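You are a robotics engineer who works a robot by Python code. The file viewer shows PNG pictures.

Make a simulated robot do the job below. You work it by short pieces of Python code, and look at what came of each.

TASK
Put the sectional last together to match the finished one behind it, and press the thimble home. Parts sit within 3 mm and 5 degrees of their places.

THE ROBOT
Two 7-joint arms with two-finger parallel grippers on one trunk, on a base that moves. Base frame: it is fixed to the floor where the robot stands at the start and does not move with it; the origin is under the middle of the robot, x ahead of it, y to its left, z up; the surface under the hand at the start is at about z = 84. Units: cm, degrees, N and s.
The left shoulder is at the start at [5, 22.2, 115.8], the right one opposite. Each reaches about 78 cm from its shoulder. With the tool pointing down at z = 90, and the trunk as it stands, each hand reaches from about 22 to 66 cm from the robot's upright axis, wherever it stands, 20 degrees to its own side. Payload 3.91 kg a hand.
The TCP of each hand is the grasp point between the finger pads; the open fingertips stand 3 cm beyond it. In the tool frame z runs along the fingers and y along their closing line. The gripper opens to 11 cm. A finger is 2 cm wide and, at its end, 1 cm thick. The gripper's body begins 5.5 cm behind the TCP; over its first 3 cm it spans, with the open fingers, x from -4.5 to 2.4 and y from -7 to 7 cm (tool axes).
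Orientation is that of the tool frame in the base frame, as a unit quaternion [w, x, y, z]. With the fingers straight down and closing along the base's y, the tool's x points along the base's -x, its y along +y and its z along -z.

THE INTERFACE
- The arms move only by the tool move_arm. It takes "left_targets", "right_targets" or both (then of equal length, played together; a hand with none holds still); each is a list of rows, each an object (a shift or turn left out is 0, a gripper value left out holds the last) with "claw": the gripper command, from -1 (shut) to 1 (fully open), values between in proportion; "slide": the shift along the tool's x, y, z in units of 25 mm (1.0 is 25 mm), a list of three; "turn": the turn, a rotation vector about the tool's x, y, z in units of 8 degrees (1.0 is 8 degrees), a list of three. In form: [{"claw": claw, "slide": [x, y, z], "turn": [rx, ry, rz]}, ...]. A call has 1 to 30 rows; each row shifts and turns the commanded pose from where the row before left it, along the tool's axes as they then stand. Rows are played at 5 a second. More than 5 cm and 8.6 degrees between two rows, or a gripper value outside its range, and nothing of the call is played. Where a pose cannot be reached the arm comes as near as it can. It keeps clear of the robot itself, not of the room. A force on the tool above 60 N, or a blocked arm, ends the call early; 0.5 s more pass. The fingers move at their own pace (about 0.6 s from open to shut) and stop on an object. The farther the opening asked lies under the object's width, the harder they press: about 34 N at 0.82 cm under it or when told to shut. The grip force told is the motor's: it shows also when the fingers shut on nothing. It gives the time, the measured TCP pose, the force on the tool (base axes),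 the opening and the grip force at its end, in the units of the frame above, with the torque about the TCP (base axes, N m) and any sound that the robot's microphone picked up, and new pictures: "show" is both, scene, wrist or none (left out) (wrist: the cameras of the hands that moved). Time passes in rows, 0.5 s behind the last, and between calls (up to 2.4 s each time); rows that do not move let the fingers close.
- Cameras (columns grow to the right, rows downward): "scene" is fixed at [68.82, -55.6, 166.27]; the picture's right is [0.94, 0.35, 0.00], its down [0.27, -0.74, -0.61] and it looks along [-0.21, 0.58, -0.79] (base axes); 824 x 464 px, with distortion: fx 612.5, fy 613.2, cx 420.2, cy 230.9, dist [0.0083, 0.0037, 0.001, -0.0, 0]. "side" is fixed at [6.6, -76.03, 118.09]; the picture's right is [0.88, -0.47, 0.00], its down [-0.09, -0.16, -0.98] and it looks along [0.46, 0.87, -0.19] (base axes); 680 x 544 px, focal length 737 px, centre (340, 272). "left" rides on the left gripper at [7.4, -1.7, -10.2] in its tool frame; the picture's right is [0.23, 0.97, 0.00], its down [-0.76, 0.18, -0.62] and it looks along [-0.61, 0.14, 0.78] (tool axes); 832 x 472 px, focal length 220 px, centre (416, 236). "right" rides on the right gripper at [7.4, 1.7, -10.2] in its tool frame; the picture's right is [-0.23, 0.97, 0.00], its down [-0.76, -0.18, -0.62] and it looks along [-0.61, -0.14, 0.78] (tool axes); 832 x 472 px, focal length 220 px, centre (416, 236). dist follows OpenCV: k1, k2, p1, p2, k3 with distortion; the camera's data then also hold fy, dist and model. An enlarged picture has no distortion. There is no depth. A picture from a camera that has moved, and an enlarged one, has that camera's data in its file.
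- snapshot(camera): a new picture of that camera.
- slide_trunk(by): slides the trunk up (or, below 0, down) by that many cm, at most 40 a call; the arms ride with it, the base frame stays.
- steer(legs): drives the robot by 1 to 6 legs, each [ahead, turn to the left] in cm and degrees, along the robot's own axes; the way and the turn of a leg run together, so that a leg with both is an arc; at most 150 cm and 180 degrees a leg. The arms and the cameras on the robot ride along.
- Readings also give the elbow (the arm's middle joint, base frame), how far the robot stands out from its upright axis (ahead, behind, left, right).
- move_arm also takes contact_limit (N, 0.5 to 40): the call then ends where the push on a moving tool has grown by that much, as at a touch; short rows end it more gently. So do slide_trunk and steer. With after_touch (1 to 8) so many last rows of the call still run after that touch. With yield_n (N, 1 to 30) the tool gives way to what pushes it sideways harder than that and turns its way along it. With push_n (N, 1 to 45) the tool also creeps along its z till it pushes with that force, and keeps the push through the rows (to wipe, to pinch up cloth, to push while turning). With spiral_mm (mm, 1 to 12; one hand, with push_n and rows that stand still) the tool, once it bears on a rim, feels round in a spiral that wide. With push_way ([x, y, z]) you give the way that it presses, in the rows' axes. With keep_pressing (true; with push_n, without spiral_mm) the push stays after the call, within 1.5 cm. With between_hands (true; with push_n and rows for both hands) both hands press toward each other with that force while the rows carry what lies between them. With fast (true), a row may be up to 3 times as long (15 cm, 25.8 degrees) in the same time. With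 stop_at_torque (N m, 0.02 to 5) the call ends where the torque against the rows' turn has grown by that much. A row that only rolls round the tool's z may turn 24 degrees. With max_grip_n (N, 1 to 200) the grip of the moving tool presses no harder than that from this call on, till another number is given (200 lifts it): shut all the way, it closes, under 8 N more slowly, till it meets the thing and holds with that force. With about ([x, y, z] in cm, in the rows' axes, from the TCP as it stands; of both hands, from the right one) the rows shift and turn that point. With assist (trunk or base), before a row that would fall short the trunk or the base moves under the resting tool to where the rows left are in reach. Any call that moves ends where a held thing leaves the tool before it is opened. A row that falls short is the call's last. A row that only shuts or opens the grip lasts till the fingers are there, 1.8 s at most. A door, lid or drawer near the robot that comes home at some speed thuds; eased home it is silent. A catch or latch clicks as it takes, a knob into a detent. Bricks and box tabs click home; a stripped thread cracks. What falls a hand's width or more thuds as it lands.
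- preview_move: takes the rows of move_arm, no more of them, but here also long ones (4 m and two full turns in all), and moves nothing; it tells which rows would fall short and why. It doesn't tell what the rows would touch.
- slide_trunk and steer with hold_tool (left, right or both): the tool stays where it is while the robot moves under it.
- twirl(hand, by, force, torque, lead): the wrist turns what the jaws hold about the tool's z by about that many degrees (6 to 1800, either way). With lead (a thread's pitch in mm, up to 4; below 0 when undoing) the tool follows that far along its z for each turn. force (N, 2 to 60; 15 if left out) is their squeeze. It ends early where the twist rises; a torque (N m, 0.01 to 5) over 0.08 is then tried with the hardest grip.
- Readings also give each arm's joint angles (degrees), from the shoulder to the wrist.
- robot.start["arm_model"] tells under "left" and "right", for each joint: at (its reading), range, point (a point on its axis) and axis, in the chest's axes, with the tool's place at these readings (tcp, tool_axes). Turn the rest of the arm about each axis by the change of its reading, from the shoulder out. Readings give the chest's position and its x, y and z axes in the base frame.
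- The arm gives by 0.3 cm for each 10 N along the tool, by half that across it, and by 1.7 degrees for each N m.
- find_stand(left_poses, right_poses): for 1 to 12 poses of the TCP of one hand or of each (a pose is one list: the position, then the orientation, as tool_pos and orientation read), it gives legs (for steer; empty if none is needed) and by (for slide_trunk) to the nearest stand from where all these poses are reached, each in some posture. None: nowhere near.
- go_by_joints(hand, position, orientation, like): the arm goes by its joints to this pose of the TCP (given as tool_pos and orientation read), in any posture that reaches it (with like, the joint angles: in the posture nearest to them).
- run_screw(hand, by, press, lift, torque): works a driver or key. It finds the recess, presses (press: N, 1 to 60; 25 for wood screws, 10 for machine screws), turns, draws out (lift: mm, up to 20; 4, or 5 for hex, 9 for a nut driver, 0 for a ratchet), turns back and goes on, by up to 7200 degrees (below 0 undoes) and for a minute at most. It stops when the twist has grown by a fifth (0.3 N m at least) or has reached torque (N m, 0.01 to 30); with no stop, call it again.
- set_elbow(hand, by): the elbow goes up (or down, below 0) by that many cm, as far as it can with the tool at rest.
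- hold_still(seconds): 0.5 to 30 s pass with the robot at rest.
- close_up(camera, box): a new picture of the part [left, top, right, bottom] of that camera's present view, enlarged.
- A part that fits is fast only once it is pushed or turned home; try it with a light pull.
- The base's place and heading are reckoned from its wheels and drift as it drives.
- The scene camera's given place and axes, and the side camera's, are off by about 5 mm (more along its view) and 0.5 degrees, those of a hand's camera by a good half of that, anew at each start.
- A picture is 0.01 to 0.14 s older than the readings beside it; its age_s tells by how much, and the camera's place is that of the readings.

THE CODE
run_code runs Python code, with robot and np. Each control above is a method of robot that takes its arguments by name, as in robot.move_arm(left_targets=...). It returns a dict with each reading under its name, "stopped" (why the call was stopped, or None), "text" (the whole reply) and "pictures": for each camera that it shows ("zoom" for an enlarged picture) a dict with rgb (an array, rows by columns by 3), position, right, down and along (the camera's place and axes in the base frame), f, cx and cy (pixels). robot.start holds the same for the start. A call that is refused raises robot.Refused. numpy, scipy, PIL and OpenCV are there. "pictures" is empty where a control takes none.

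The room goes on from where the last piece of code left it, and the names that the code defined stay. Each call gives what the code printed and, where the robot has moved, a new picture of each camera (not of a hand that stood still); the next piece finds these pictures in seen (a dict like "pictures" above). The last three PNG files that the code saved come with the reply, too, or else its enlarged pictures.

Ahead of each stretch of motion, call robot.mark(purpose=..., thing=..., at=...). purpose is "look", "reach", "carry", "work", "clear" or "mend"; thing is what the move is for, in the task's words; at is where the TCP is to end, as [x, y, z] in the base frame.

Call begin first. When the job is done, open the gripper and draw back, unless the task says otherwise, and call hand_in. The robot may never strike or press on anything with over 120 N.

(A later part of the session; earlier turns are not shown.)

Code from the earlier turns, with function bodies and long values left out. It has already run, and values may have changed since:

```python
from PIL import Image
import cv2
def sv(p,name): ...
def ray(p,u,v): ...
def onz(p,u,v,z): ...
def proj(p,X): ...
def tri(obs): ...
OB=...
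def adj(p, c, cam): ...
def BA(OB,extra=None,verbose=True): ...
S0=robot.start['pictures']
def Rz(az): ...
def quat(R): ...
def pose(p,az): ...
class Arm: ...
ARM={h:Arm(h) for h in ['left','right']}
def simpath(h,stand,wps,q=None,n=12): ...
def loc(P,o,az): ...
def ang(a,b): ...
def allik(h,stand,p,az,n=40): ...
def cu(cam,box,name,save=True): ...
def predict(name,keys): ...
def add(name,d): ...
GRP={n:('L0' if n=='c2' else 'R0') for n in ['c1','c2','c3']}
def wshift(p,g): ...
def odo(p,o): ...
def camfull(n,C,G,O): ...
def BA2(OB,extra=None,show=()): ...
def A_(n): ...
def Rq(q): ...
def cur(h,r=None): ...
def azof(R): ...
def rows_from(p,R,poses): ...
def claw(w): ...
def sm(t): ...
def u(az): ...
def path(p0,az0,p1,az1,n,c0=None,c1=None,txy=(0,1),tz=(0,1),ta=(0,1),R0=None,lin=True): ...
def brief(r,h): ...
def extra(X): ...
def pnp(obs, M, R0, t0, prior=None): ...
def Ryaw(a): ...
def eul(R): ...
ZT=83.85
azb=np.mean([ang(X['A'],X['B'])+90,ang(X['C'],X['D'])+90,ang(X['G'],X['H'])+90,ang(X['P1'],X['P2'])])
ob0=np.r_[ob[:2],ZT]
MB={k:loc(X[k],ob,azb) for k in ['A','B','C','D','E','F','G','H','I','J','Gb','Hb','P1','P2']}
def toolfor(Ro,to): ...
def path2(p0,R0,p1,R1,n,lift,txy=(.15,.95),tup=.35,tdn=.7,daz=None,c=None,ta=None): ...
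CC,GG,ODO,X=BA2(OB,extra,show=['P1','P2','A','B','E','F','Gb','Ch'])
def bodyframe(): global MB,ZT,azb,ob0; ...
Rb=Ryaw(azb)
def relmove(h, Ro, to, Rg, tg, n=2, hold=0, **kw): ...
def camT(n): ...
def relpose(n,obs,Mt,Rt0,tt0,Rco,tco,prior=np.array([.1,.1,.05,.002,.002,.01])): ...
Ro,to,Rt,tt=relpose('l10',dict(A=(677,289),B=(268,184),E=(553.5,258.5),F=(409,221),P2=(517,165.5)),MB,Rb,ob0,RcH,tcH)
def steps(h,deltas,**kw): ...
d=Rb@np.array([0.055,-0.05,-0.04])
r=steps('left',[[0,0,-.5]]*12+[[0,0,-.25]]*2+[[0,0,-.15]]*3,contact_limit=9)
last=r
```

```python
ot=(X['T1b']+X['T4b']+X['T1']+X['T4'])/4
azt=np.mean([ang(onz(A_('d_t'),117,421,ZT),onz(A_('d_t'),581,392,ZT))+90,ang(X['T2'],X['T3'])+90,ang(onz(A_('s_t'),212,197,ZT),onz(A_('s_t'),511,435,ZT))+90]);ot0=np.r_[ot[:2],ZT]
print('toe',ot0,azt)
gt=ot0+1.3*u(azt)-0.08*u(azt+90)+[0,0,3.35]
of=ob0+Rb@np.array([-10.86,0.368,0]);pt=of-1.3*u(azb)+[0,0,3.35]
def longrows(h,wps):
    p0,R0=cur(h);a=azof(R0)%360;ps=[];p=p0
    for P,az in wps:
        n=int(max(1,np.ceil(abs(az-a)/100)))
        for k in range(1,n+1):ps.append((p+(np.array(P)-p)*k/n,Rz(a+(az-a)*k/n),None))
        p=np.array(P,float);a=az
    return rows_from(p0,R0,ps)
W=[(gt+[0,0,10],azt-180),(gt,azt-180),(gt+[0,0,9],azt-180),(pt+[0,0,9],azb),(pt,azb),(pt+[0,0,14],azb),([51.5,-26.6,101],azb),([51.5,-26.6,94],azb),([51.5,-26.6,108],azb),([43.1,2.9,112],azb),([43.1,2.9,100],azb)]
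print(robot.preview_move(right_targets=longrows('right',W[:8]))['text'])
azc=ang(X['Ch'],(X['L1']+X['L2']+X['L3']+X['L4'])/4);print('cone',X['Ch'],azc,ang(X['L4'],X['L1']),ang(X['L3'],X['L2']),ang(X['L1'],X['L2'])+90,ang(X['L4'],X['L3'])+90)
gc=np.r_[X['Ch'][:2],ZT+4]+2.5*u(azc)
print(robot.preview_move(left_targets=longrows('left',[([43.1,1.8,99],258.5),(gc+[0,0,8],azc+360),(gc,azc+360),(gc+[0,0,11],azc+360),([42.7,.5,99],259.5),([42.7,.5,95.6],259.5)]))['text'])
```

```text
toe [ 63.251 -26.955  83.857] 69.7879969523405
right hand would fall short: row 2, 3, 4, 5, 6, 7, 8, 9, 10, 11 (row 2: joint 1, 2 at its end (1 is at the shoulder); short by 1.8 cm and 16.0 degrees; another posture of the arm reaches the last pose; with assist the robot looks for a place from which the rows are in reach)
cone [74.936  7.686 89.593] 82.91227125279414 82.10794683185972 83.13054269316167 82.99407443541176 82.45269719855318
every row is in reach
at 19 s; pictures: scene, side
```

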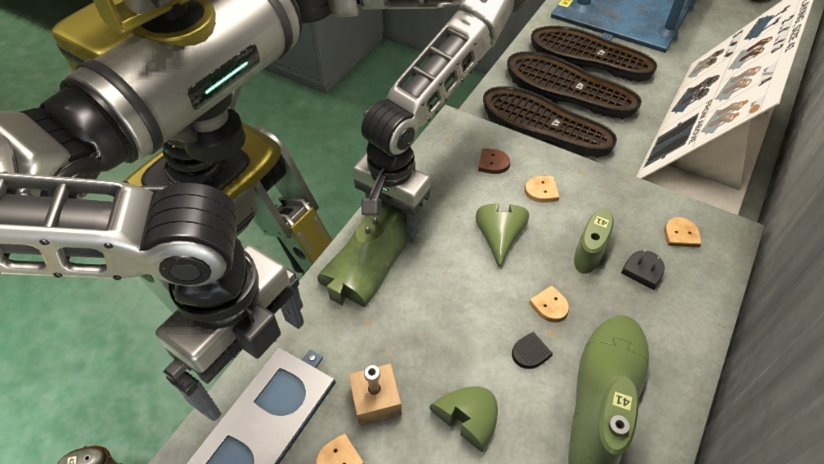

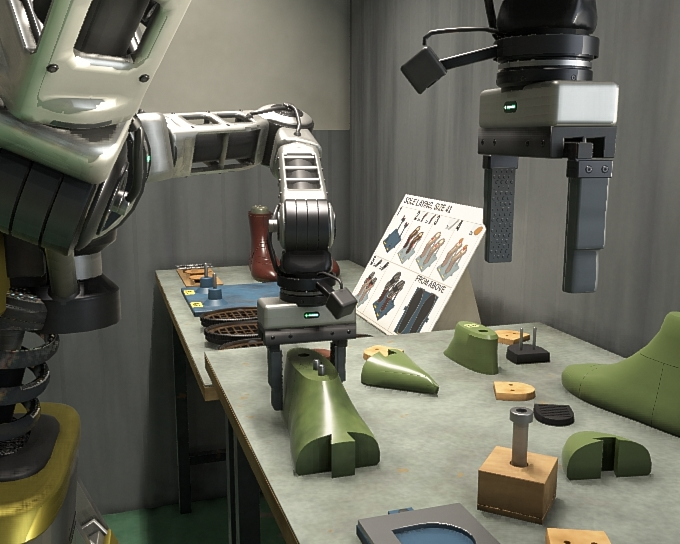

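```python
oc0=np.r_[X['Ch'][:2],ZT]
for uv in [(560,420),(585,370),(620,315),(660,293),(700,288)]:print('black lift',loc(onz(A_('s_c'),*uv,ZT+1),oc0,azc))
print('nail',loc(tri([(A_('s_c'),699,292),(A_('d_c2'),546,170)])[0],oc0,azc))
scn=odo(adj(S0['scene'],CC['scene'],None),ODO)
print('card corner',onz(scn,639,175,ZT),onz(scn,639,175,ZT-4))
# outlines, in a frame at the thimble hole with x to the front
def fr(P): return np.array([4.97+.045-P[0],-P[1]])
O=[]
for n,uvs in [('s_bt',[(346,100),(290,178),(268,215),(260,250),(265,285),(290,313),(340,324),(390,312),(450,270),(529,186)]),('c1',[(662,199),(600,206),(540,217),(490,242),(455,273),(437,305),(440,340),(460,362),(500,372),(585,376)])]:
    O+=[fr(loc(onz(A_(n),*uv,ZT+7.81),ob0,azb)) for uv in uvs]
oh=(X['H2']+X['H5'])/2;azh=(ang(X['H1'],X['H6'])+ang(X['H3'],X['H4']))/2+90
for uv in [(93,338),(160,277),(230,221),(290,187),(345,176),(385,184),(408,205),(415,245),(400,295),(365,340),(300,396),(225,458)]:
    O.append(fr(loc(onz(A_('l1'),*uv,ZT+7.81),oh,azh)+[.045,0,0]))
O=np.array(O);Cb=[]
for n,uvs in [('d_c2',[(79,317),(90,331),(130,358),(200,396),(270,426),(330,443),(375,447),(402,442),(411,432)]),('l9',[(392,30),(430,38),(480,73),(540,133),(600,212),(650,293),(678,350),(686,378),(672,396)]),('s_c',[(350,424),(310,405),(291,345),(300,285),(390,410),(430,370)]),('r1',[(407,300),(420,280),(480,248),(560,218),(640,196),(712,183),(731,188)])]:
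    Cb+=[loc(onz(A_(n),*uv,ZT),oc0,azc)[:2] for uv in uvs]
Cb=np.array(Cb)
im=np.full((520,1400,3),255,np.uint8);T=lambda p:(int(400+p[0]*90),int(260-p[1]*90))
cv2.line(im,T((-4,0)),T((11,0)),(200,200,200))
for p in O:cv2.circle(im,T(p),4,(0,0,255),-1)
for p in Cb:cv2.circle(im,T(p),4,(255,0,0),-1)
Image.fromarray(im).save('out.png')
st=(12.74,-1.61,-14.9,115.96);Rbase=Ryaw(st[2]);ob_=np.array([st[0],st[1],st[3]]);AR=ARM['right']
pre=gt+[0,0,13]
for seed in [(95,25,-100,65,-80,80,135),(110,25,-120,65,-60,70,135)]:
    q1,e,el=AR.ik(Rbase.T@(pre-ob_),Rbase.T@Rz(azt-180),seed);print(q1.round(),e,Rbase@el+ob_)
    q0=np.array(last['right_joint angles'])
    for t in np.linspace(0,1,9):
        p,R,P,_=AR.fk(q0+(q1-q0)*t);print('  ',(Rbase@p+ob_).round(),(Rbase@R[:,2]).round(2),(Rbase@P[3]+ob_).round())
```

```text
black lift [-1.261 -5.675  1.   ]
black lift [ 0.703 -5.838  1.   ]
black lift [ 3.007 -6.211  1.   ]
black lift [ 4.278 -7.022  1.   ]
black lift [ 4.966 -7.992  1.   ]
nail [ 1.378 -7.693  5.066]
card corner [80.437 29.251 83.857] [81.    33.389 79.857]
[  99.   17. -100.   63.  -79.   87.  140.] 0.011023815498972274 [ 37.832 -38.422 120.189]
   [ 43. -36. 111.] [ 0.  0. -1.] [ 17. -46. 135.]
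   [ 41. -46. 113.] [ 0.16  0.09 -0.98] [ 10. -50. 131.]
   [ 39. -53. 109.] [ 0.27  0.23 -0.93] [  6. -52. 124.]
   [ 40. -54. 103.] [ 0.33  0.39 -0.86] [  6. -54. 117.]
   [ 44. -51.  97.] [ 0.3   0.54 -0.79] [ 11. -54. 111.]
   [ 50. -43.  94.] [ 0.18  0.62 -0.76] [ 18. -52. 108.]
   [ 56. -35.  94.] [ 0.03  0.57 -0.82] [ 26. -49. 109.]
   [ 60. -29.  96.] [-0.05  0.36 -0.93] [ 34. -45. 113.]
   [ 64. -26. 100.] [ 0.  0. -1.] [ 38. -38. 120.]
[ 109.   13. -121.   63.  -60.   77.  136.] 0.00012653245885921573 [ 37.6   -36.595 124.786]
   [ 43. -36. 111.] [ 0.  0. -1.] [ 17. -46. 135.]
   [ 41. -46. 112.] [ 0.16  0.14 -0.98] [  9. -50. 131.]
   [ 39. -52. 108.] [ 0.3   0.32 -0.9 ] [  5. -52. 124.]
   [ 41. -52. 102.] [ 0.36  0.5  -0.79] [  6. -54. 116.]
   [ 46. -47.  96.] [ 0.3   0.66 -0.68] [ 12. -54. 110.]
   [ 52. -38.  94.] [ 0.15  0.74 -0.66] [ 20. -52. 108.]
   [ 56. -30.  94.] [-0.02  0.66 -0.75] [ 28. -49. 111.]
   [ 60. -26.  95.] [-0.09  0.41 -0.91] [ 35. -43. 117.]
   [ 64. -26. 100.] [ 0.  0. -1.] [ 38. -37. 125.]
at 19 s; pictures: out.png
```

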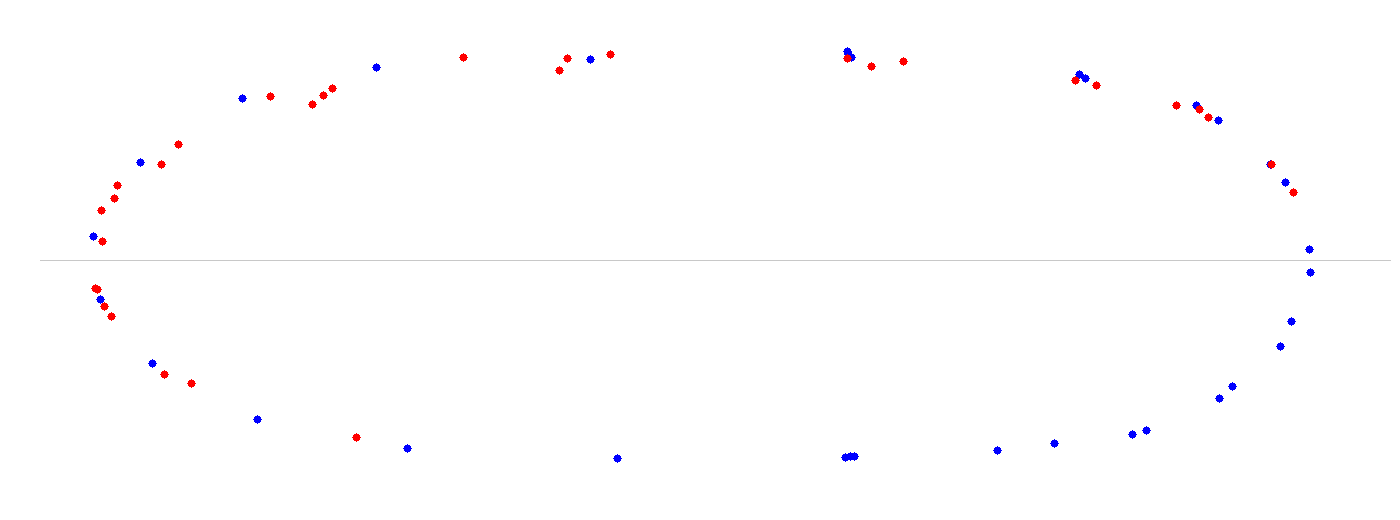

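```python
robot.mark(purpose='clear',thing='heel section of the last',at=[43.1,1.8,97.5])
p0,R0=cur('left')
ps=[(p0,R0,claw(8.2)),(p0+[0,0,.3],R0,None),(p0+[0,0,2],R0,None),(p0+[0,0,4.8],R0,None),(p0+[0,0,8],R0,None)]
p1=ps[-1][0];hc=gc+[0,0,8.5]
ps+=path2(p1,R0,hc,Rz(azc),24,100,txy=(0,.92),tup=.2,tdn=.7,daz=184,c=lambda t:claw(8.2-1.2*t),ta=(0.04,1))
rows=rows_from(p0,R0,ps)
robot.mark(purpose='reach',thing='cone section of the last',at=[float(v) for v in hc])
r=robot.move_arm(left_targets=rows);last=r;brief(r,'left')
cu('left',[330,60,560,260],'l14');GRP['l14']='L8';predict('l14',['Ch','L1','L2','L3','L4'])
cu('scene',[310,175,440,315],'s_b2');predict('s_b2',MB)
for zz in [108]:
    pre=np.r_[gt[:2],zz]
    q1,e,el=AR.ik(Rbase.T@(pre-ob_),Rbase.T@Rz(azt-180),(105,20,-100,65,-70,90,140));print(q1.round(),e,Rbase@el+ob_)
    q0=np.array(last['right_joint angles'])
    for t in np.linspace(0,1,9):
        p,R,P,_=AR.fk(q0+(q1-q0)*t);print('  ',(Rbase@p+ob_).round(),(Rbase@R[:,2]).round(2),(Rbase@P[3]+ob_).round())
```

```text
t 26.4 stop None left [75.28 10.24 96.31] az 83.03 zaxis [ 0.002  0.004 -1.   ] F [-0.2, -0.1, -0.4] T [-0.01, 0.0, 0.01] w 6.95 0.0 [102.1, 32.7, -116.6, 59.9, -71.0, 78.4, 120.8]
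  > left joints allow a turn about the tool's z of: [290.0, -50.0]
l14 Ch [330.7 339.1]
l14 L1 [327.7 220.8]
l14 L2 [388.8 235.9]
l14 L3 [375.2 283.6]
l14 L4 [316.7 269.5]
s_b2 A [383.6 125.4]
s_b2 B [462.6 162.4]
s_b2 C [416.8 112.4]
s_b2 D [460.8 132.4]
s_b2 E [408.  136.5]
s_b2 F [436.1 149.7]
s_b2 G [254.2 365.8]
s_b2 H [298.1 388.6]
s_b2 I [279.5 340.4]
s_b2 J [307.8 355. ]
s_b2 Gb [263.1 407. ]
s_b2 Hb [306.1 429.8]
s_b2 P1 [385.1 170.6]
s_b2 P2 [410.  140.4]
[ 108.   15. -101.   58.  -72.   94.  137.] 0.0020134283783966927 [ 37.384 -37.215 124.528]
   [ 43. -36. 111.] [-0. -0. -1.] [ 17. -46. 135.]
   [ 41. -47. 113.] [ 0.16  0.11 -0.98] [  9. -50. 131.]
   [ 39. -53. 110.] [ 0.29  0.26 -0.92] [  5. -52. 124.]
   [ 40. -54. 105.] [ 0.35  0.43 -0.83] [  6. -54. 116.]
   [ 45. -50. 100.] [ 0.31  0.59 -0.74] [ 11. -54. 111.]
   [ 51. -43.  98.] [ 0.18  0.67 -0.72] [ 19. -52. 109.]
   [ 57. -35.  99.] [ 0.02  0.61 -0.79] [ 28. -49. 111.]
   [ 61. -29. 102.] [-0.06  0.38 -0.92] [ 34. -44. 117.]
   [ 64. -26. 108.] [ 0. -0. -1.] [ 37. -37. 125.]
at 26 s; pictures: scene, left, side, l14.png, s_b2.png
```

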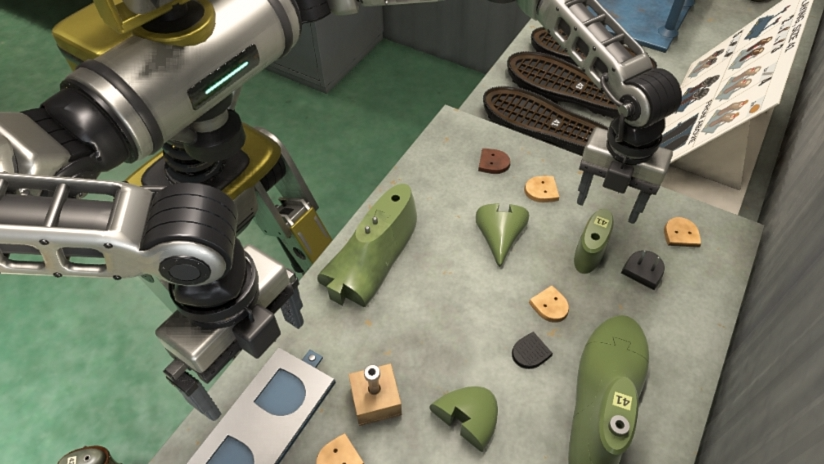

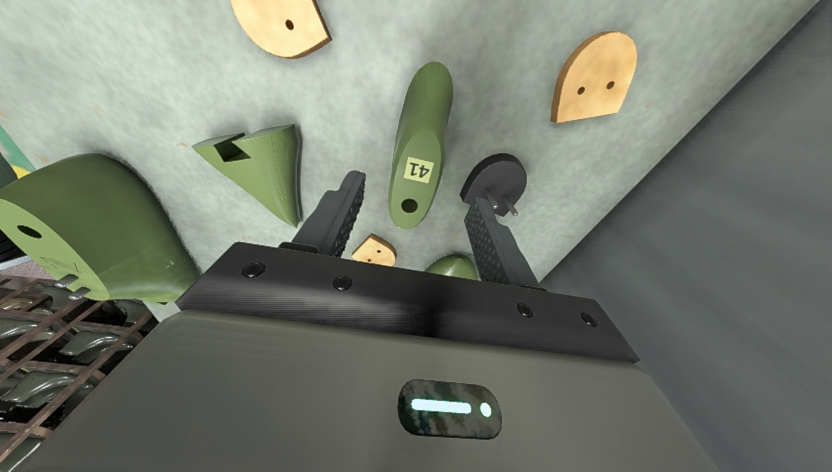

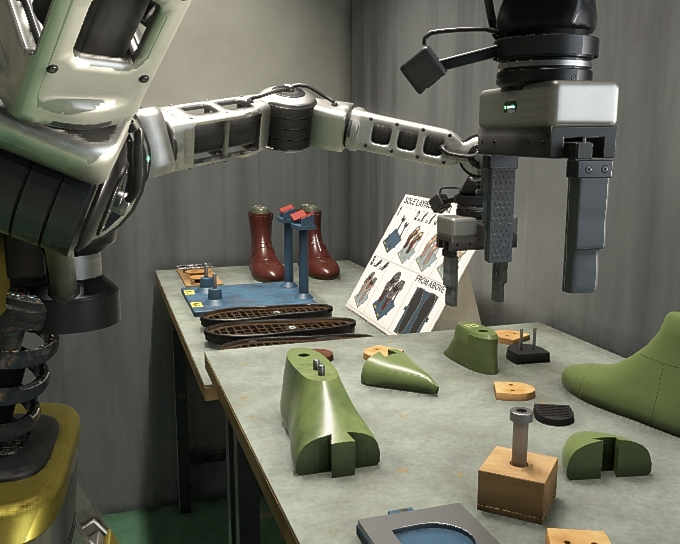

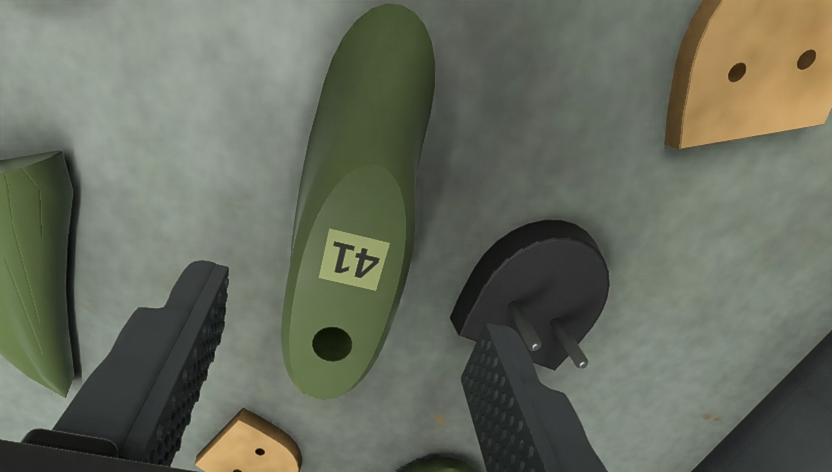

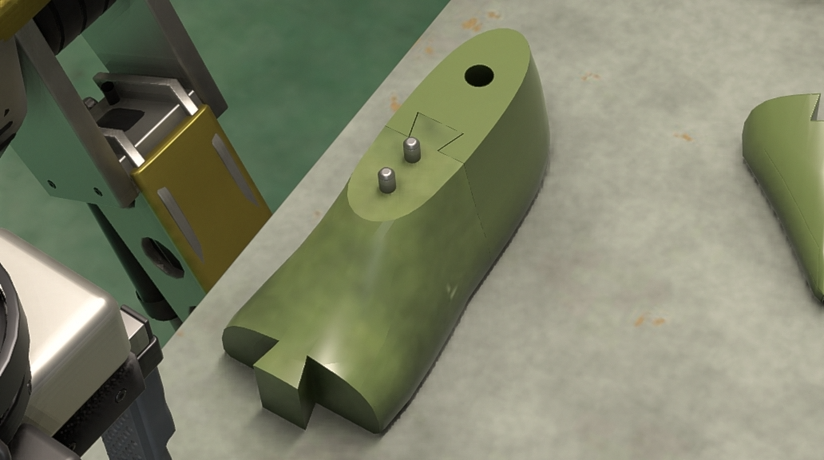

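```python
add('l14',dict(Ch=(332,344),L1=(329,228),L2=(390,242.5),L3=(376.5,290.5),L4=(318.5,276.5)))
pre=np.r_[gt[:2],108.]
robot.mark(purpose='reach',thing='round toe section of the last',at=[float(v) for v in gt])
try:
    r=robot.go_by_joints(hand='right',position=[float(v) for v in pre],orientation=[float(v) for v in quat(Rz(azt-180))],like=[108,15,-101,58,-72,94,137]);last=r;brief(r,'right');brief(r,'left');print(r['chest position'])
except robot.Refused as e: print('refused',e)
```

```text
t 32.9 stop None right [ 63.72 -25.77 107.89] az -110.20 zaxis [-0.002 -0.001 -1.   ] F [-0.6, -0.4, -0.4] T [-0.01, 0.05, -0.01] w 11.0 0.0 [106.9, 14.8, -99.8, 57.6, -73.3, 94.4, 137.3]
t 32.9 stop None left [75.18 10.34 96.21] az 83.03 zaxis [ 0.002  0.004 -1.   ] F [-0.4, 0.7, -0.3] T [-0.03, 0.0, -0.01] w 6.95 0.0 [101.9, 32.5, -116.6, 59.6, -71.1, 78.2, 120.8]
[12.55, -1.64, 115.98]
at 33 s; pictures: scene, right, side
```

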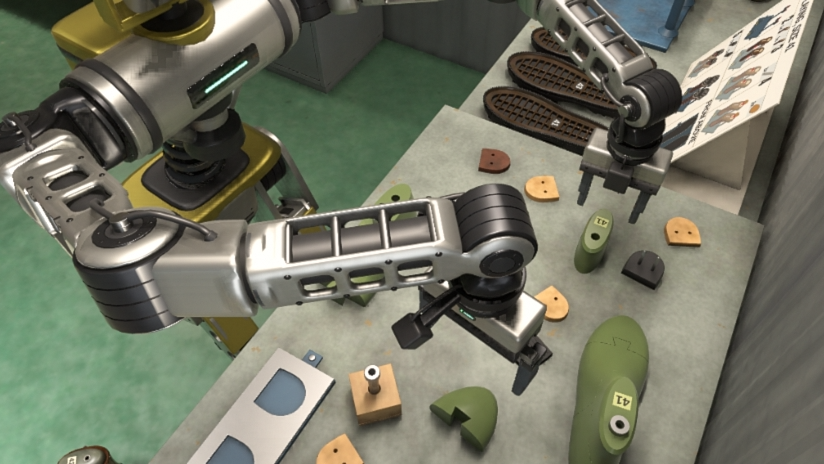

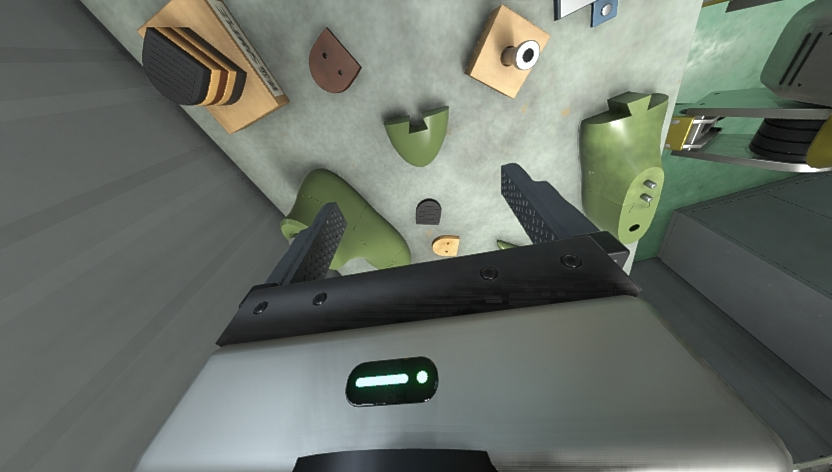

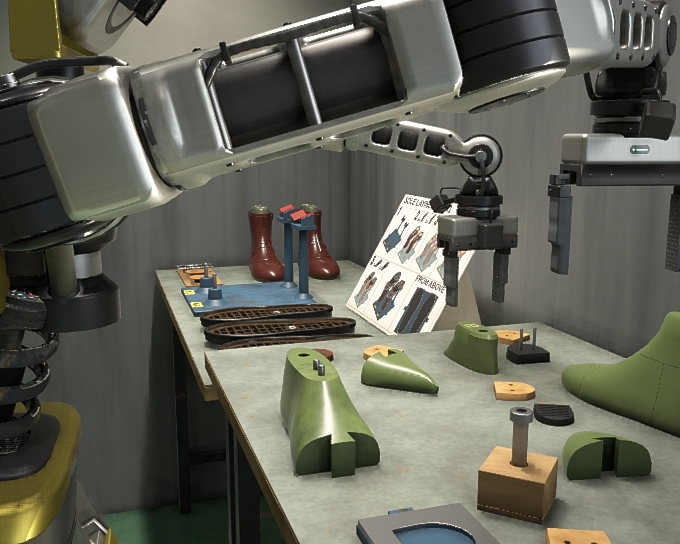

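```python
cu('right',[347,92,487,172],'r2');predict('r2',['T1','T2','T3','T4','T1b','T4b'])
cu('right',[440,0,590,105],'r3');predict('r3',['Th','K1','K2','K3','K4'])
cu('right',[550,80,720,250],'r4');predict('r4',MB)
GRP.update(r2='R2',r3='R2',r4='R2')
```

```text
r2 T1 [443.8 168.6]
r2 T2 [476.  233.5]
r2 T3 [362.1 262.1]
r2 T4 [364.4 189.9]
r2 T1b [439.4 134.5]
r2 T4b [368.8 151.7]
r3 Th [462.5 265.9]
r3 K1 [563.3 175.4]
r3 K2 [402.3 454. ]
r3 K3 [207.8 350.8]
r3 K4 [347.7  38.6]
r4 A [485.  323.5]
r4 B [380.3 354.1]
r4 C [456. 354.]
r4 D [399.2 370.4]
r4 E [451.7 333.5]
r4 F [414.6 344.4]
r4 G [454.7  45.9]
r4 H [388.9  71.7]
r4 I [444.6  88.9]
r4 J [403.2 104.6]
r4 Gb [391.7  35.8]
r4 Hb [332.7  59.5]
r4 P1 [467.6 298.5]
r4 P2 [456.9 335.9]
at 33 s; pictures: r2.png, r3.png, r4.png
```

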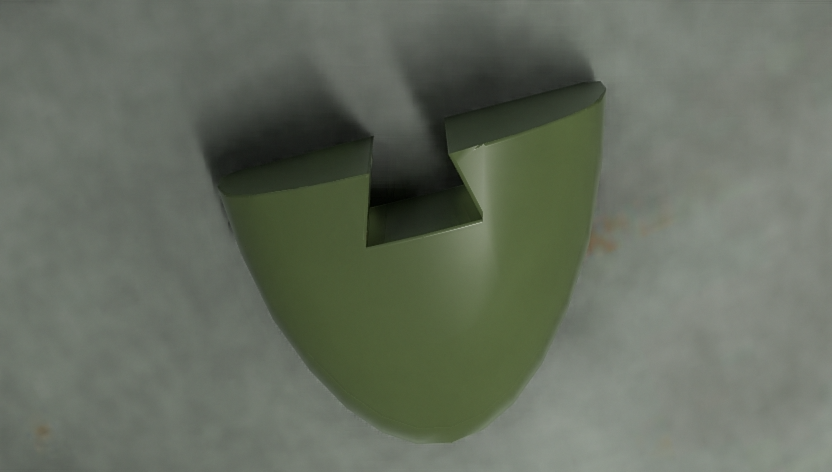

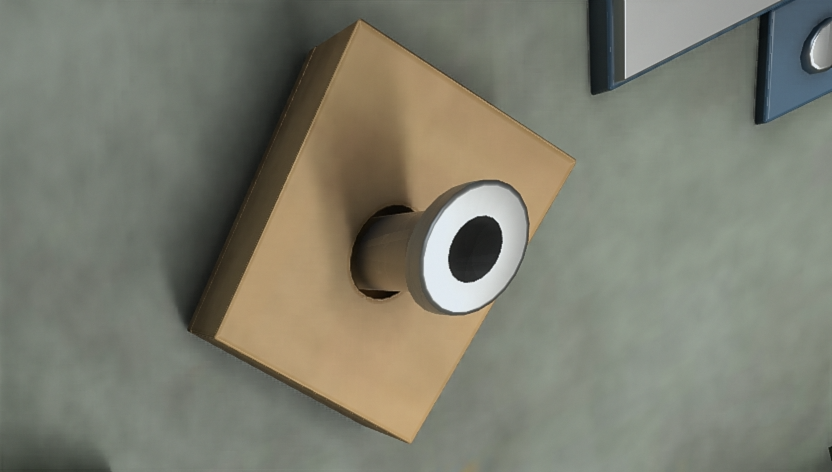

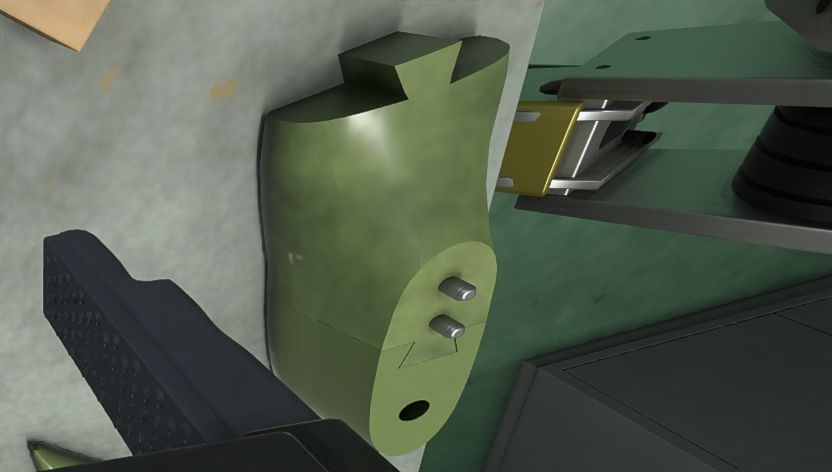

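```python
add('r2',dict(T1=(449.5,152.5),T2=(483,220),T3=(366.5,246.5),T4=(370,174),T1b=(445,118),T4b=(373,136)))
add('r3',dict(Th=(475,249),K1=(576,160),K2=(411,443),K3=(215,338),K4=(359,19)))
CC,GG,ODO,X=BA2(OB,extra,show=['T1','T2','T3','T4','T1b','T4b','Th','Ch'])
bodyframe()
ot=(X['T1b']+X['T4b']+X['T1']+X['T4'])/4
es=[ang(onz(A_('d_t'),117,421,ZT),onz(A_('d_t'),581,392,ZT))+90,ang(X['T2'],X['T3'])+90,ang(onz(A_('s_t'),212,197,ZT),onz(A_('s_t'),511,435,ZT))+90,ang(onz(A_('r2'),592,80.5,ZT),onz(A_('r2'),232,172,ZT))+90];print(es)
azt=np.mean(es);ot0=np.r_[ot[:2],ZT]
MT={k:loc(X[k],ot,azt) for k in ['T1','T2','T3','T4','T1b','T4b']};print(ot0,azt,MT)
for uv in [(605,90),(603,130),(598,185),(590,245),(570,305),(218,186),(228,215),(245,262),(275,322)]:print(loc(onz(A_('r2'),*uv,ZT+1.2),ot,azt))
Rb,ob1=pnp({'r4':dict(A=(486,321),B=(381,350),C=(457,351),D=(399,368),E=(454,338),F=(414,342),G=(462,41),H=(394,66),I=(451,84),J=(408,99),Gb=(398,31),Hb=(338,55),P1=(470,294),P2=(458,332))},MB,Ryaw(azb),ob0,np.array([.1,.1,.03,.001,.001,.01]));print(ob1,eul(Rb))
gt=ot0+1.3*u(azt)-0.06*u(azt+90)+[0,0,3.35]
of=ob1+Rb@np.array([-10.86,0.368,0]);pt=of-1.3*u(azb)+[0,0,3.35]
a=azt+180
W=[(gt+[0,0,10],a),(gt,a),(gt+[0,0,9],a),(pt+[0,0,9],azb+360),(pt,azb+360),(pt+[0,0,14],azb+360),([51.5,-26.6,101],azb+360),([51.5,-26.6,94],azb+360),([51.5,-26.6,108],azb+360),([43.1,2.9,112],azb+360),([43.1,2.9,100],azb+360)]
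print(robot.preview_move(right_targets=longrows('right',W))['text'])
```

```text
scene [ 0.25   0.1   -0.494] [-0.348  0.011  0.103]
side [-0.107  0.122  0.202] [ 0.328  0.042 -0.057]
left [-0.067  0.068  0.481] [-0.265 -0.463 -0.225]
right [-0.034  0.215  0.04 ] [-0.139 -0.249 -0.07 ]
odo [0.017 0.08 ] -0.4692805154373608
L0 [ 0.001 -0.008  0.012] [-0.019 -0.013 -0.012]
L1 [ 0.02  -0.04   0.032] [-0.075 -0.081 -0.045]
L2 [-0.051 -0.039 -0.007] [0.01  0.015 0.02 ]
L3 [ 0.012  0.003 -0.028] [-0.043  0.046  0.033]
L8 [-0.005  0.029 -0.011] [ 0.037  0.006 -0.002]
R0 [-0.003  0.009  0.011] [0.011 0.061 0.008]
R1 [-0.018  0.02   0.004] [ 0.038  0.009 -0.076]
R2 [ 0.038  0.021 -0.011] [ 0.058 -0.115  0.056]
B [44.441 -2.498 91.672] {'s_bt': 1.4, 'd_bt': 3.8, 'c1': 1.5, 'c2': 0.6, 'l8': 0.2}
T1 [ 62.377 -26.832  87.982] {'s_t': 0.4, 'd_t': 0.2, 'c3': 0.4, 'r2': 0.3}
T2 [ 62.525 -25.247  87.504] {'s_t': 0.2, 'd_t': 0.3, 'c3': 2.1, 'r2': 1.0}
T3 [ 64.965 -26.177  87.52 ] {'s_t': 0.4, 'd_t': 0.3, 'c3': 1.1, 'r2': 0.7}
T4 [ 64.023 -27.413  87.918] {'s_t': 0.9, 'd_t': 0.6, 'r2': 0.2}
T1b [ 62.427 -26.802  83.827] {'s_t': 1.0, 'd_t': 0.3, 'r2': 0.7}
T4b [ 64.041 -27.426  83.844] {'s_t': 0.1, 'd_t': 0.5, 'r2': 0.7}
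Ch [74.999  7.576 89.6  ] {'s_c': 0.7, 'd_c': 0.1, 'r1': 0.7, 'l9': 0.6, 'l14': 0.4}
Th [ 51.448 -26.736  93.075] {'s_th': 0.2, 'd_th': 0.0, 'c3': 0.8, 'l2': 0.3, 'r3': 0.2}
body [42.192 -2.061 83.838] 79.38194994571931
[np.float64(69.319230400545), np.float64(69.1170979639507), np.float64(70.1290971411264), np.float64(69.30244784154006)]
[ 63.217 -27.118  83.838] 69.46696833679054 {'T1': array([-0.027,  0.887,  4.144]), 'T2': array([1.51 , 1.304, 3.666]), 'T3': array([ 1.494, -1.307,  3.683]), 'T4': array([ 0.007, -0.858,  4.08 ]), 'T1b': array([ 0.019,  0.851, -0.011]), 'T4b': array([ 0.001, -0.88 ,  0.006])}
[0.061 4.493 1.2  ]
[0.845 4.344 1.2  ]
[1.956 4.079 1.2  ]
[3.218 3.715 1.2  ]
[4.484 3.042 1.2  ]
[-0.002 -4.605  1.2  ]
[ 0.648 -4.57   1.2  ]
[ 1.742 -4.492  1.2  ]
[ 3.254 -4.185  1.2  ]
res 6.6 1.38
[42.343 -2.079 83.828] [78.847 -0.01   0.016]
every row is in reach
at 33 s; pictures: scene, side
```

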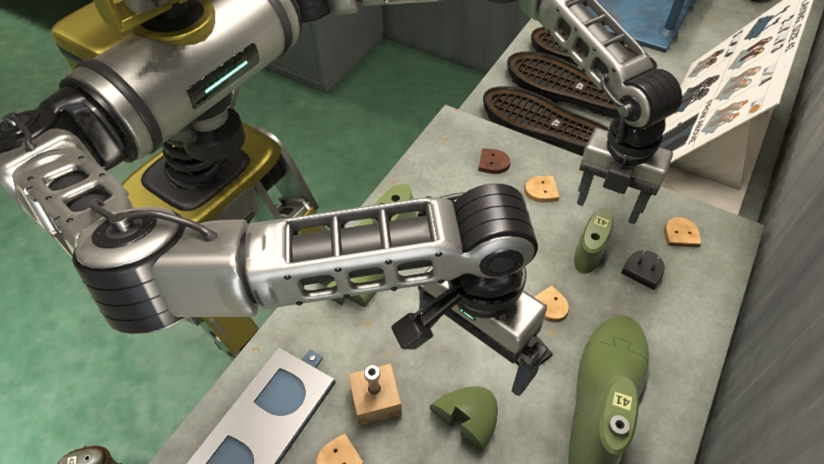

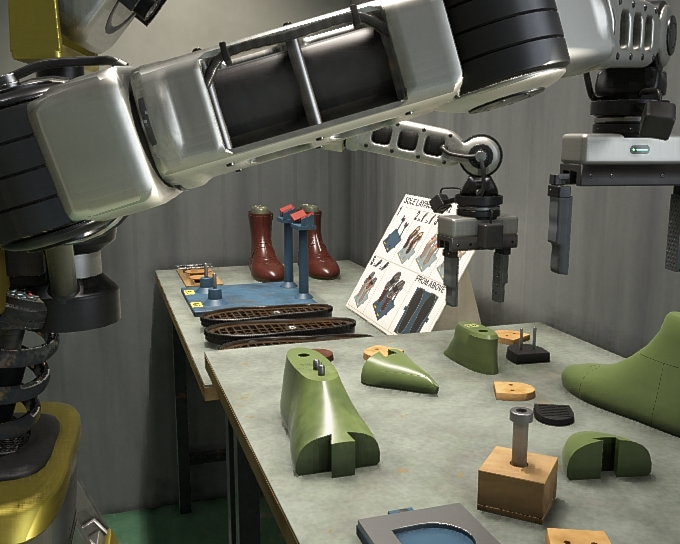

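```python
gt=ot0+1.35*u(azt)-0.06*u(azt+90)+[0,0,3.38]
p0,R0=cur('right')
ps=path2(p0,R0,gt,Rz(azt+180),11,p0[2],txy=(0,.6),tup=.1,tdn=0)
robot.mark(purpose='reach',thing='round toe section of the last',at=[float(v) for v in gt])
r=robot.move_arm(right_targets=rows_from(p0,R0,ps));last=r;brief(r,'right');print(gt)
cu('right',[300,110,540,270],'r5');GRP['r5']='R3';predict('r5',MT)
```

```text
t 35.3 stop None right [ 63.79 -26.    87.37] az -110.68 zaxis [-0.003  0.001 -1.   ] F [0.1, 0.2, -0.9] T [-0.03, -0.02, 0.01] w 11.0 0.1 [87.3, 14.7, -106.4, 58.4, -82.9, 74.2, 138.8]
  > right joints allow a turn about the tool's z of: [30.0, -310.0]
[ 63.747 -25.875  87.218]
r5 T1 [454.2 275.6]
r5 T2 [488.3 325.9]
r5 T3 [359.1 350.4]
r5 T4 [359.4 294.8]
r5 T1b [442.2 184.4]
r5 T4b [368.2 200.6]
at 35 s; pictures: scene, right, side, r5.png
```

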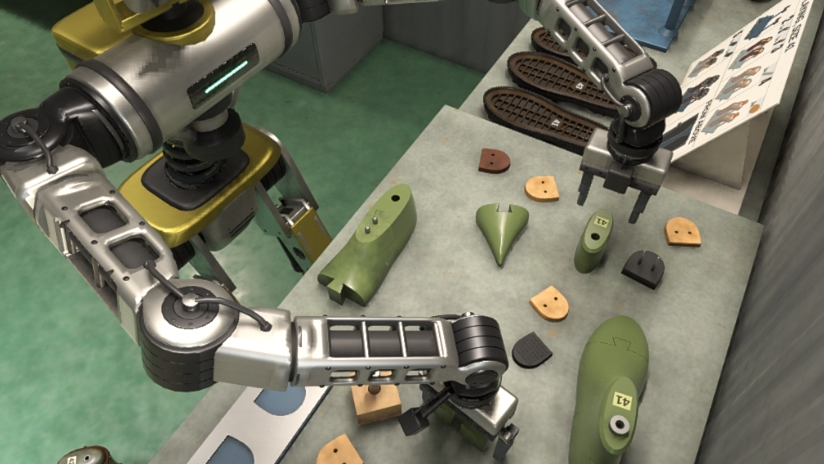

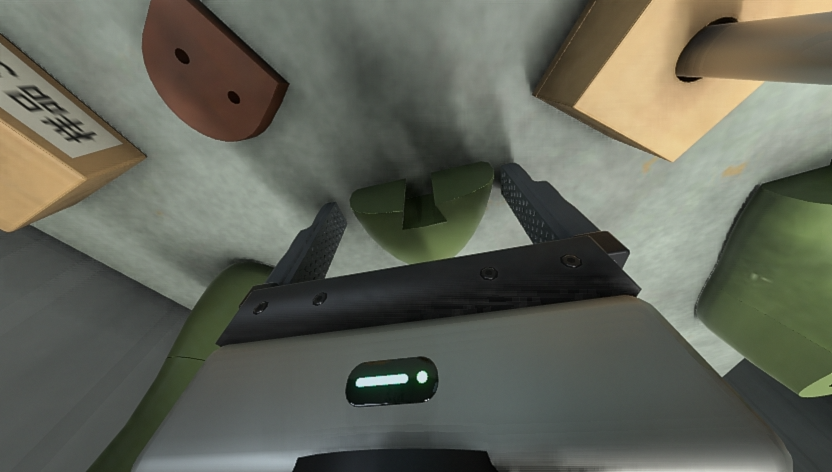

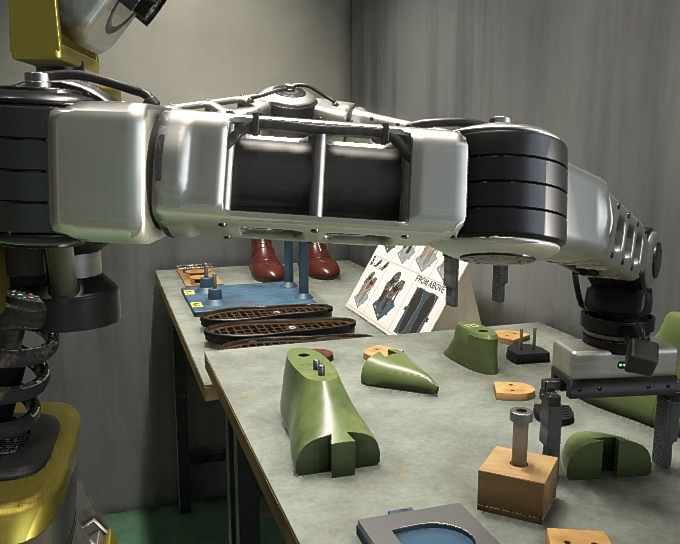

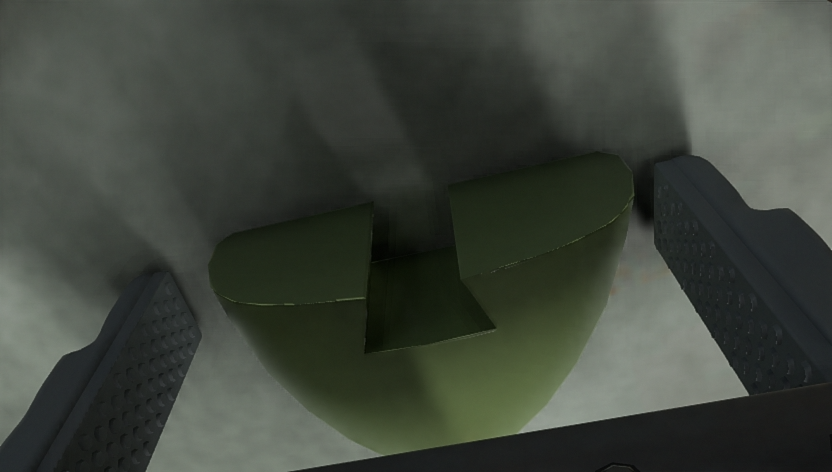

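```python
add('r5',dict(T1=(461,279),T2=(496,328),T3=(365,353),T4=(366,298),T1b=(448,185),T4b=(374,202)))
Rt_,tt_=pnp({'r5':{k:OB[k]['r5'] for k in MT}},MT,Ryaw(azt),ot0,np.array([.2,.2,.1,.003,.003,.01]))
p0,R0=cur('right');print('tcp in toe',Rt_.T@(p0-tt_),eul(Rt_))
d=tt_+Rt_@[1.35,-.06,3.38]-p0;print(d)
d*=0.8
ps=[(p0+d,R0,claw(10)),(p0+d,R0,-1)]
r=robot.move_arm(right_targets=rows_from(p0,R0,ps));last=r;brief(r,'right')
cu('right',[300,110,540,270],'r6');GRP['r6']='R4';predict('r6',MT)
```

```text
res 0.9 0.48
tcp in toe [ 1.215 -0.268  3.449] [69.666  0.081  0.056]
[-0.149  0.198 -0.069]
t 36.3 stop None right [ 63.72 -25.83  87.4 ] az -110.52 zaxis [ 0.004  0.001 -1.   ] F [0.6, -0.5, -0.2] T [-0.01, 0.01, 0.0] w 8.83 34.1 [87.5, 15.1, -106.6, 59.7, -83.3, 73.6, 139.7]
  > right joints allow a turn about the tool's z of: [30.0, -310.0]
r6 T1 [440.5 276.2]
r6 T2 [476.2 326.6]
r6 T3 [346.5 350.6]
r6 T4 [345.3 295. ]
r6 T1b [432.6 183.4]
r6 T4b [358.2 199.5]
at 36 s; pictures: scene, right, side, r6.png
```

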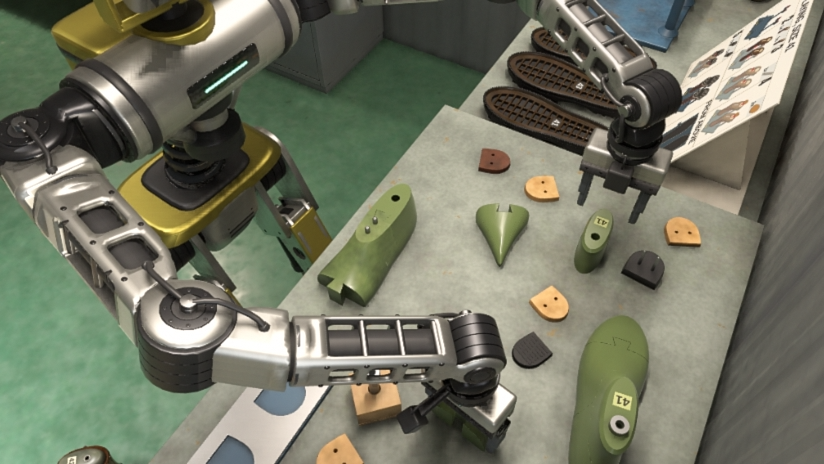

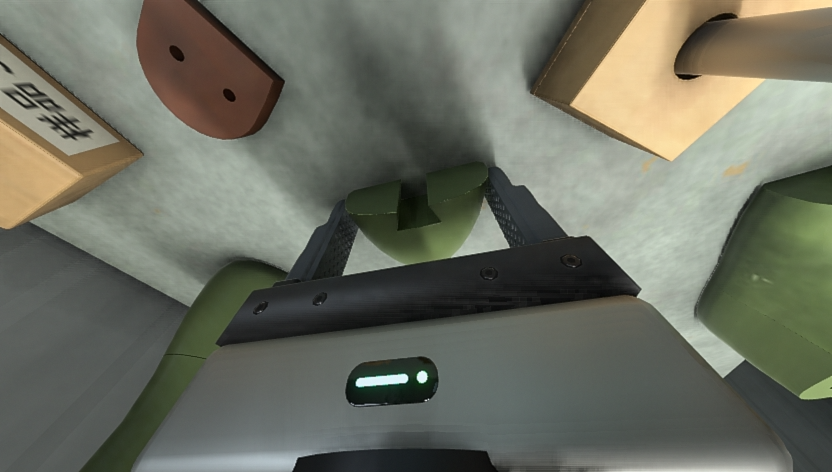

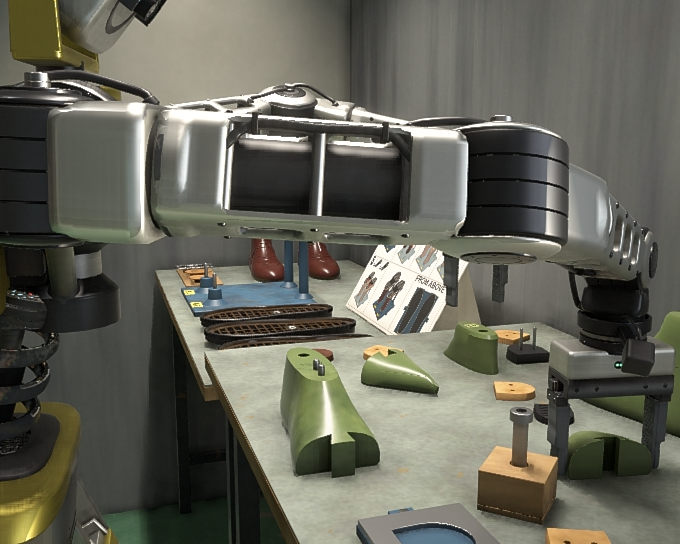

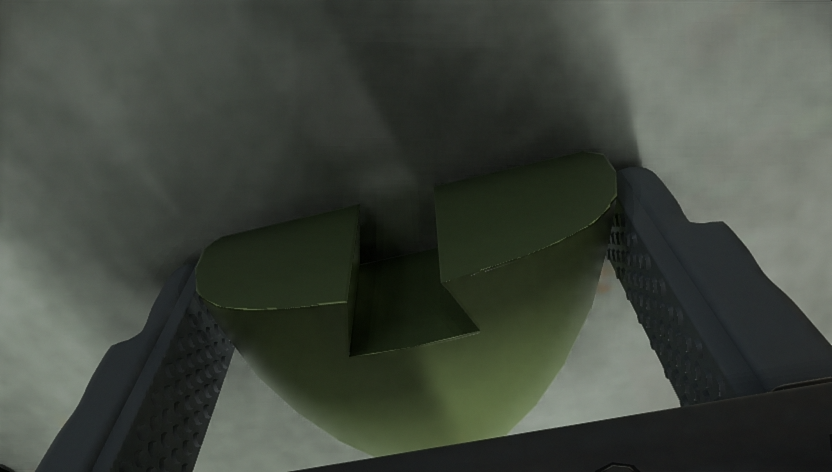

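```python
for k,uv in dict(TL=(600,151.5),TR=(232,233)).items():
    P=Rt_.T@(onz(A_('r5'),*uv,tt_[2])-tt_);print(k,P);P[0]=0;MT[k]=P
Ro,to=pnp({'r6':dict(T1=(442,282),T2=(480,330.5),T3=(350,356),T4=(346,301),T1b=(434,186.5),T4b=(360,205),TL=(586,152),TR=(218,237))},MT,Rt_,tt_,np.array([.3,.3,.1,.01,.01,.03]));print(to,eul(Ro))
p0,R0=cur('right');Rin=R0.T@Ro;tin=R0.T@(to-p0);print(tin)
fc=np.array([np.mean([MB[k][0] for k in 'IJ']),np.mean([MB[k][1] for k in ['G','H','I','J','Gb','Hb']]),0]);print(fc,MB)
Rflip=Ryaw(180)
pT,RT=toolfor(Rb@Rflip,ob1+Rb@(fc+[-.045,0,4.19+.5]));print(pT,azof(RT),RT[:,2])
ps=path2(p0,R0,pT,RT,28,98.6,txy=(.16,.86),tup=.3,tdn=.72,daz=190,ta=(.07,.9));ps.append(ps[-1])
for P,Q,c in ps[::2]:print(P,round(azof(Q),1))
rows=rows_from(p0,R0,ps);print(robot.preview_move(right_targets=rows)['text'])
```

```text
TL [ 0.024  4.219 -0.004]
TR [-0.033 -4.34   0.004]
res 1.1 0.61
[ 63.227 -27.052  83.94 ] [70.116 -0.059 -0.105]
[1.324 0.047 3.457]
[-10.842   0.334   0.   ] {'A': array([-0.001,  2.182,  7.818]), 'B': array([-0.014, -2.291,  7.834]), 'C': array([1.477, 1.243, 7.827]), 'D': array([ 1.502, -1.242,  7.822]), 'E': array([0.018, 0.8  , 7.816]), 'F': array([-0.003, -0.802,  7.844]), 'G': array([-12.349,   1.566,   3.668]), 'H': array([-12.36 ,  -0.916,   3.709]), 'I': array([-10.829,   1.149,   4.123]), 'J': array([-10.856,  -0.473,   4.185]), 'Gb': array([-12.354,   1.586,  -0.005]), 'Hb': array([-12.351,  -0.905,  -0.006]), 'P1': array([-3.023,  0.008,  9.043]), 'P2': array([-0.915,  0.003,  9.021])}
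[ 39.602 -13.982  91.975] 78.20815045898092 [-0.003 -0.    -1.   ]
[ 63.72  -25.83   87.838] -110.5
[ 63.72  -25.83   90.665] -102.1
[ 63.67  -25.805  94.581] -85.8
[ 62.626 -25.293  97.77 ] -69.6
[ 60.464 -24.23   98.6  ] -53.4
[ 57.489 -22.769  98.6  ] -37.1
[ 54.01 -21.06  98.6 ] -20.9
[ 50.334 -19.255  98.6  ] -4.6
[ 46.769 -17.503  98.6  ] 11.6
[ 43.622 -15.957  98.6  ] 27.9
[ 41.201 -14.768  98.388] 44.1
[ 39.813 -14.086  96.622] 60.3
[ 39.602 -13.982  94.143] 76.6
[ 39.602 -13.982  92.271] 78.2
[ 39.602 -13.982  91.975] 78.2
every row is in reach
at 36 s; pictures: scene, side
```

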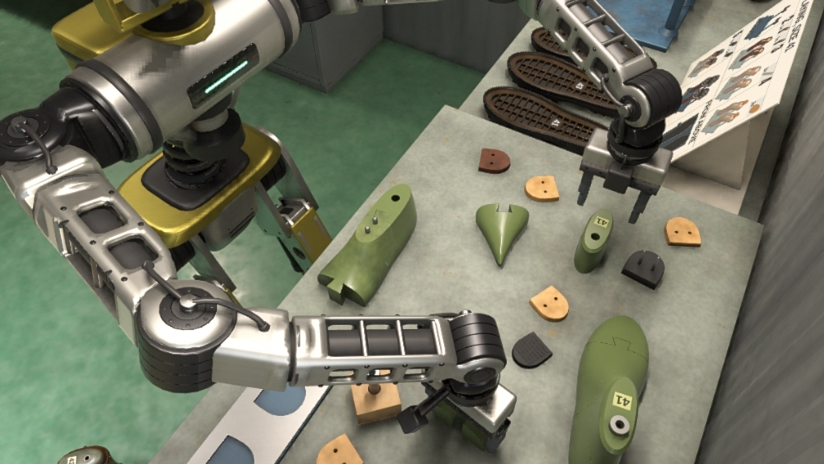

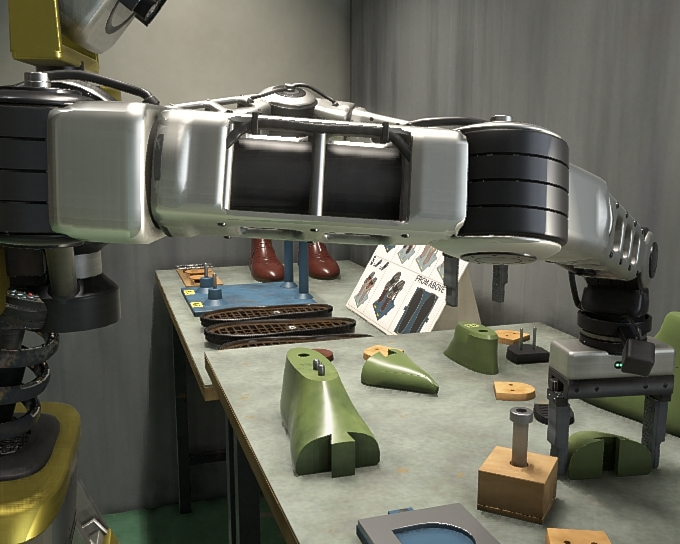

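```python
robot.mark(purpose='carry',thing='round toe section of the last',at=[float(v) for v in pT])
r=robot.move_arm(right_targets=rows);last=r;brief(r,'right')
cu('right',[330,135,510,250],'r7');GRP['r7']='R5';Bx={k:ob1+Rb@v for k,v in MB.items()}
print({k:proj(A_('r7'),Bx[k]).round(1) for k in ['G','H','I','J','Gb','Hb']})
cu('side',[285,385,399,476],'d_t2')
```

```text
t 42.3 stop None right [ 39.48 -13.87  91.96] az 78.07 zaxis [-0.007 -0.001 -1.   ] F [-0.2, -0.2, -1.1] T [0.05, 0.01, -0.03] w 8.83 34.1 [92.4, 24.7, -103.5, 125.6, -95.3, 78.6, 8.2]
  > right joints allow a turn about the tool's z of: [160.0, -180.0]
{'G': array([346.4, 238.7]), 'H': array([480.8, 210.7]), 'I': array([343.8, 166.9]), 'J': array([438.9, 147.7]), 'Gb': array([355. , 157.5]), 'Hb': array([469.4, 130.4])}
at 42 s; pictures: scene, right, side, r7.png, d_t2.png
```

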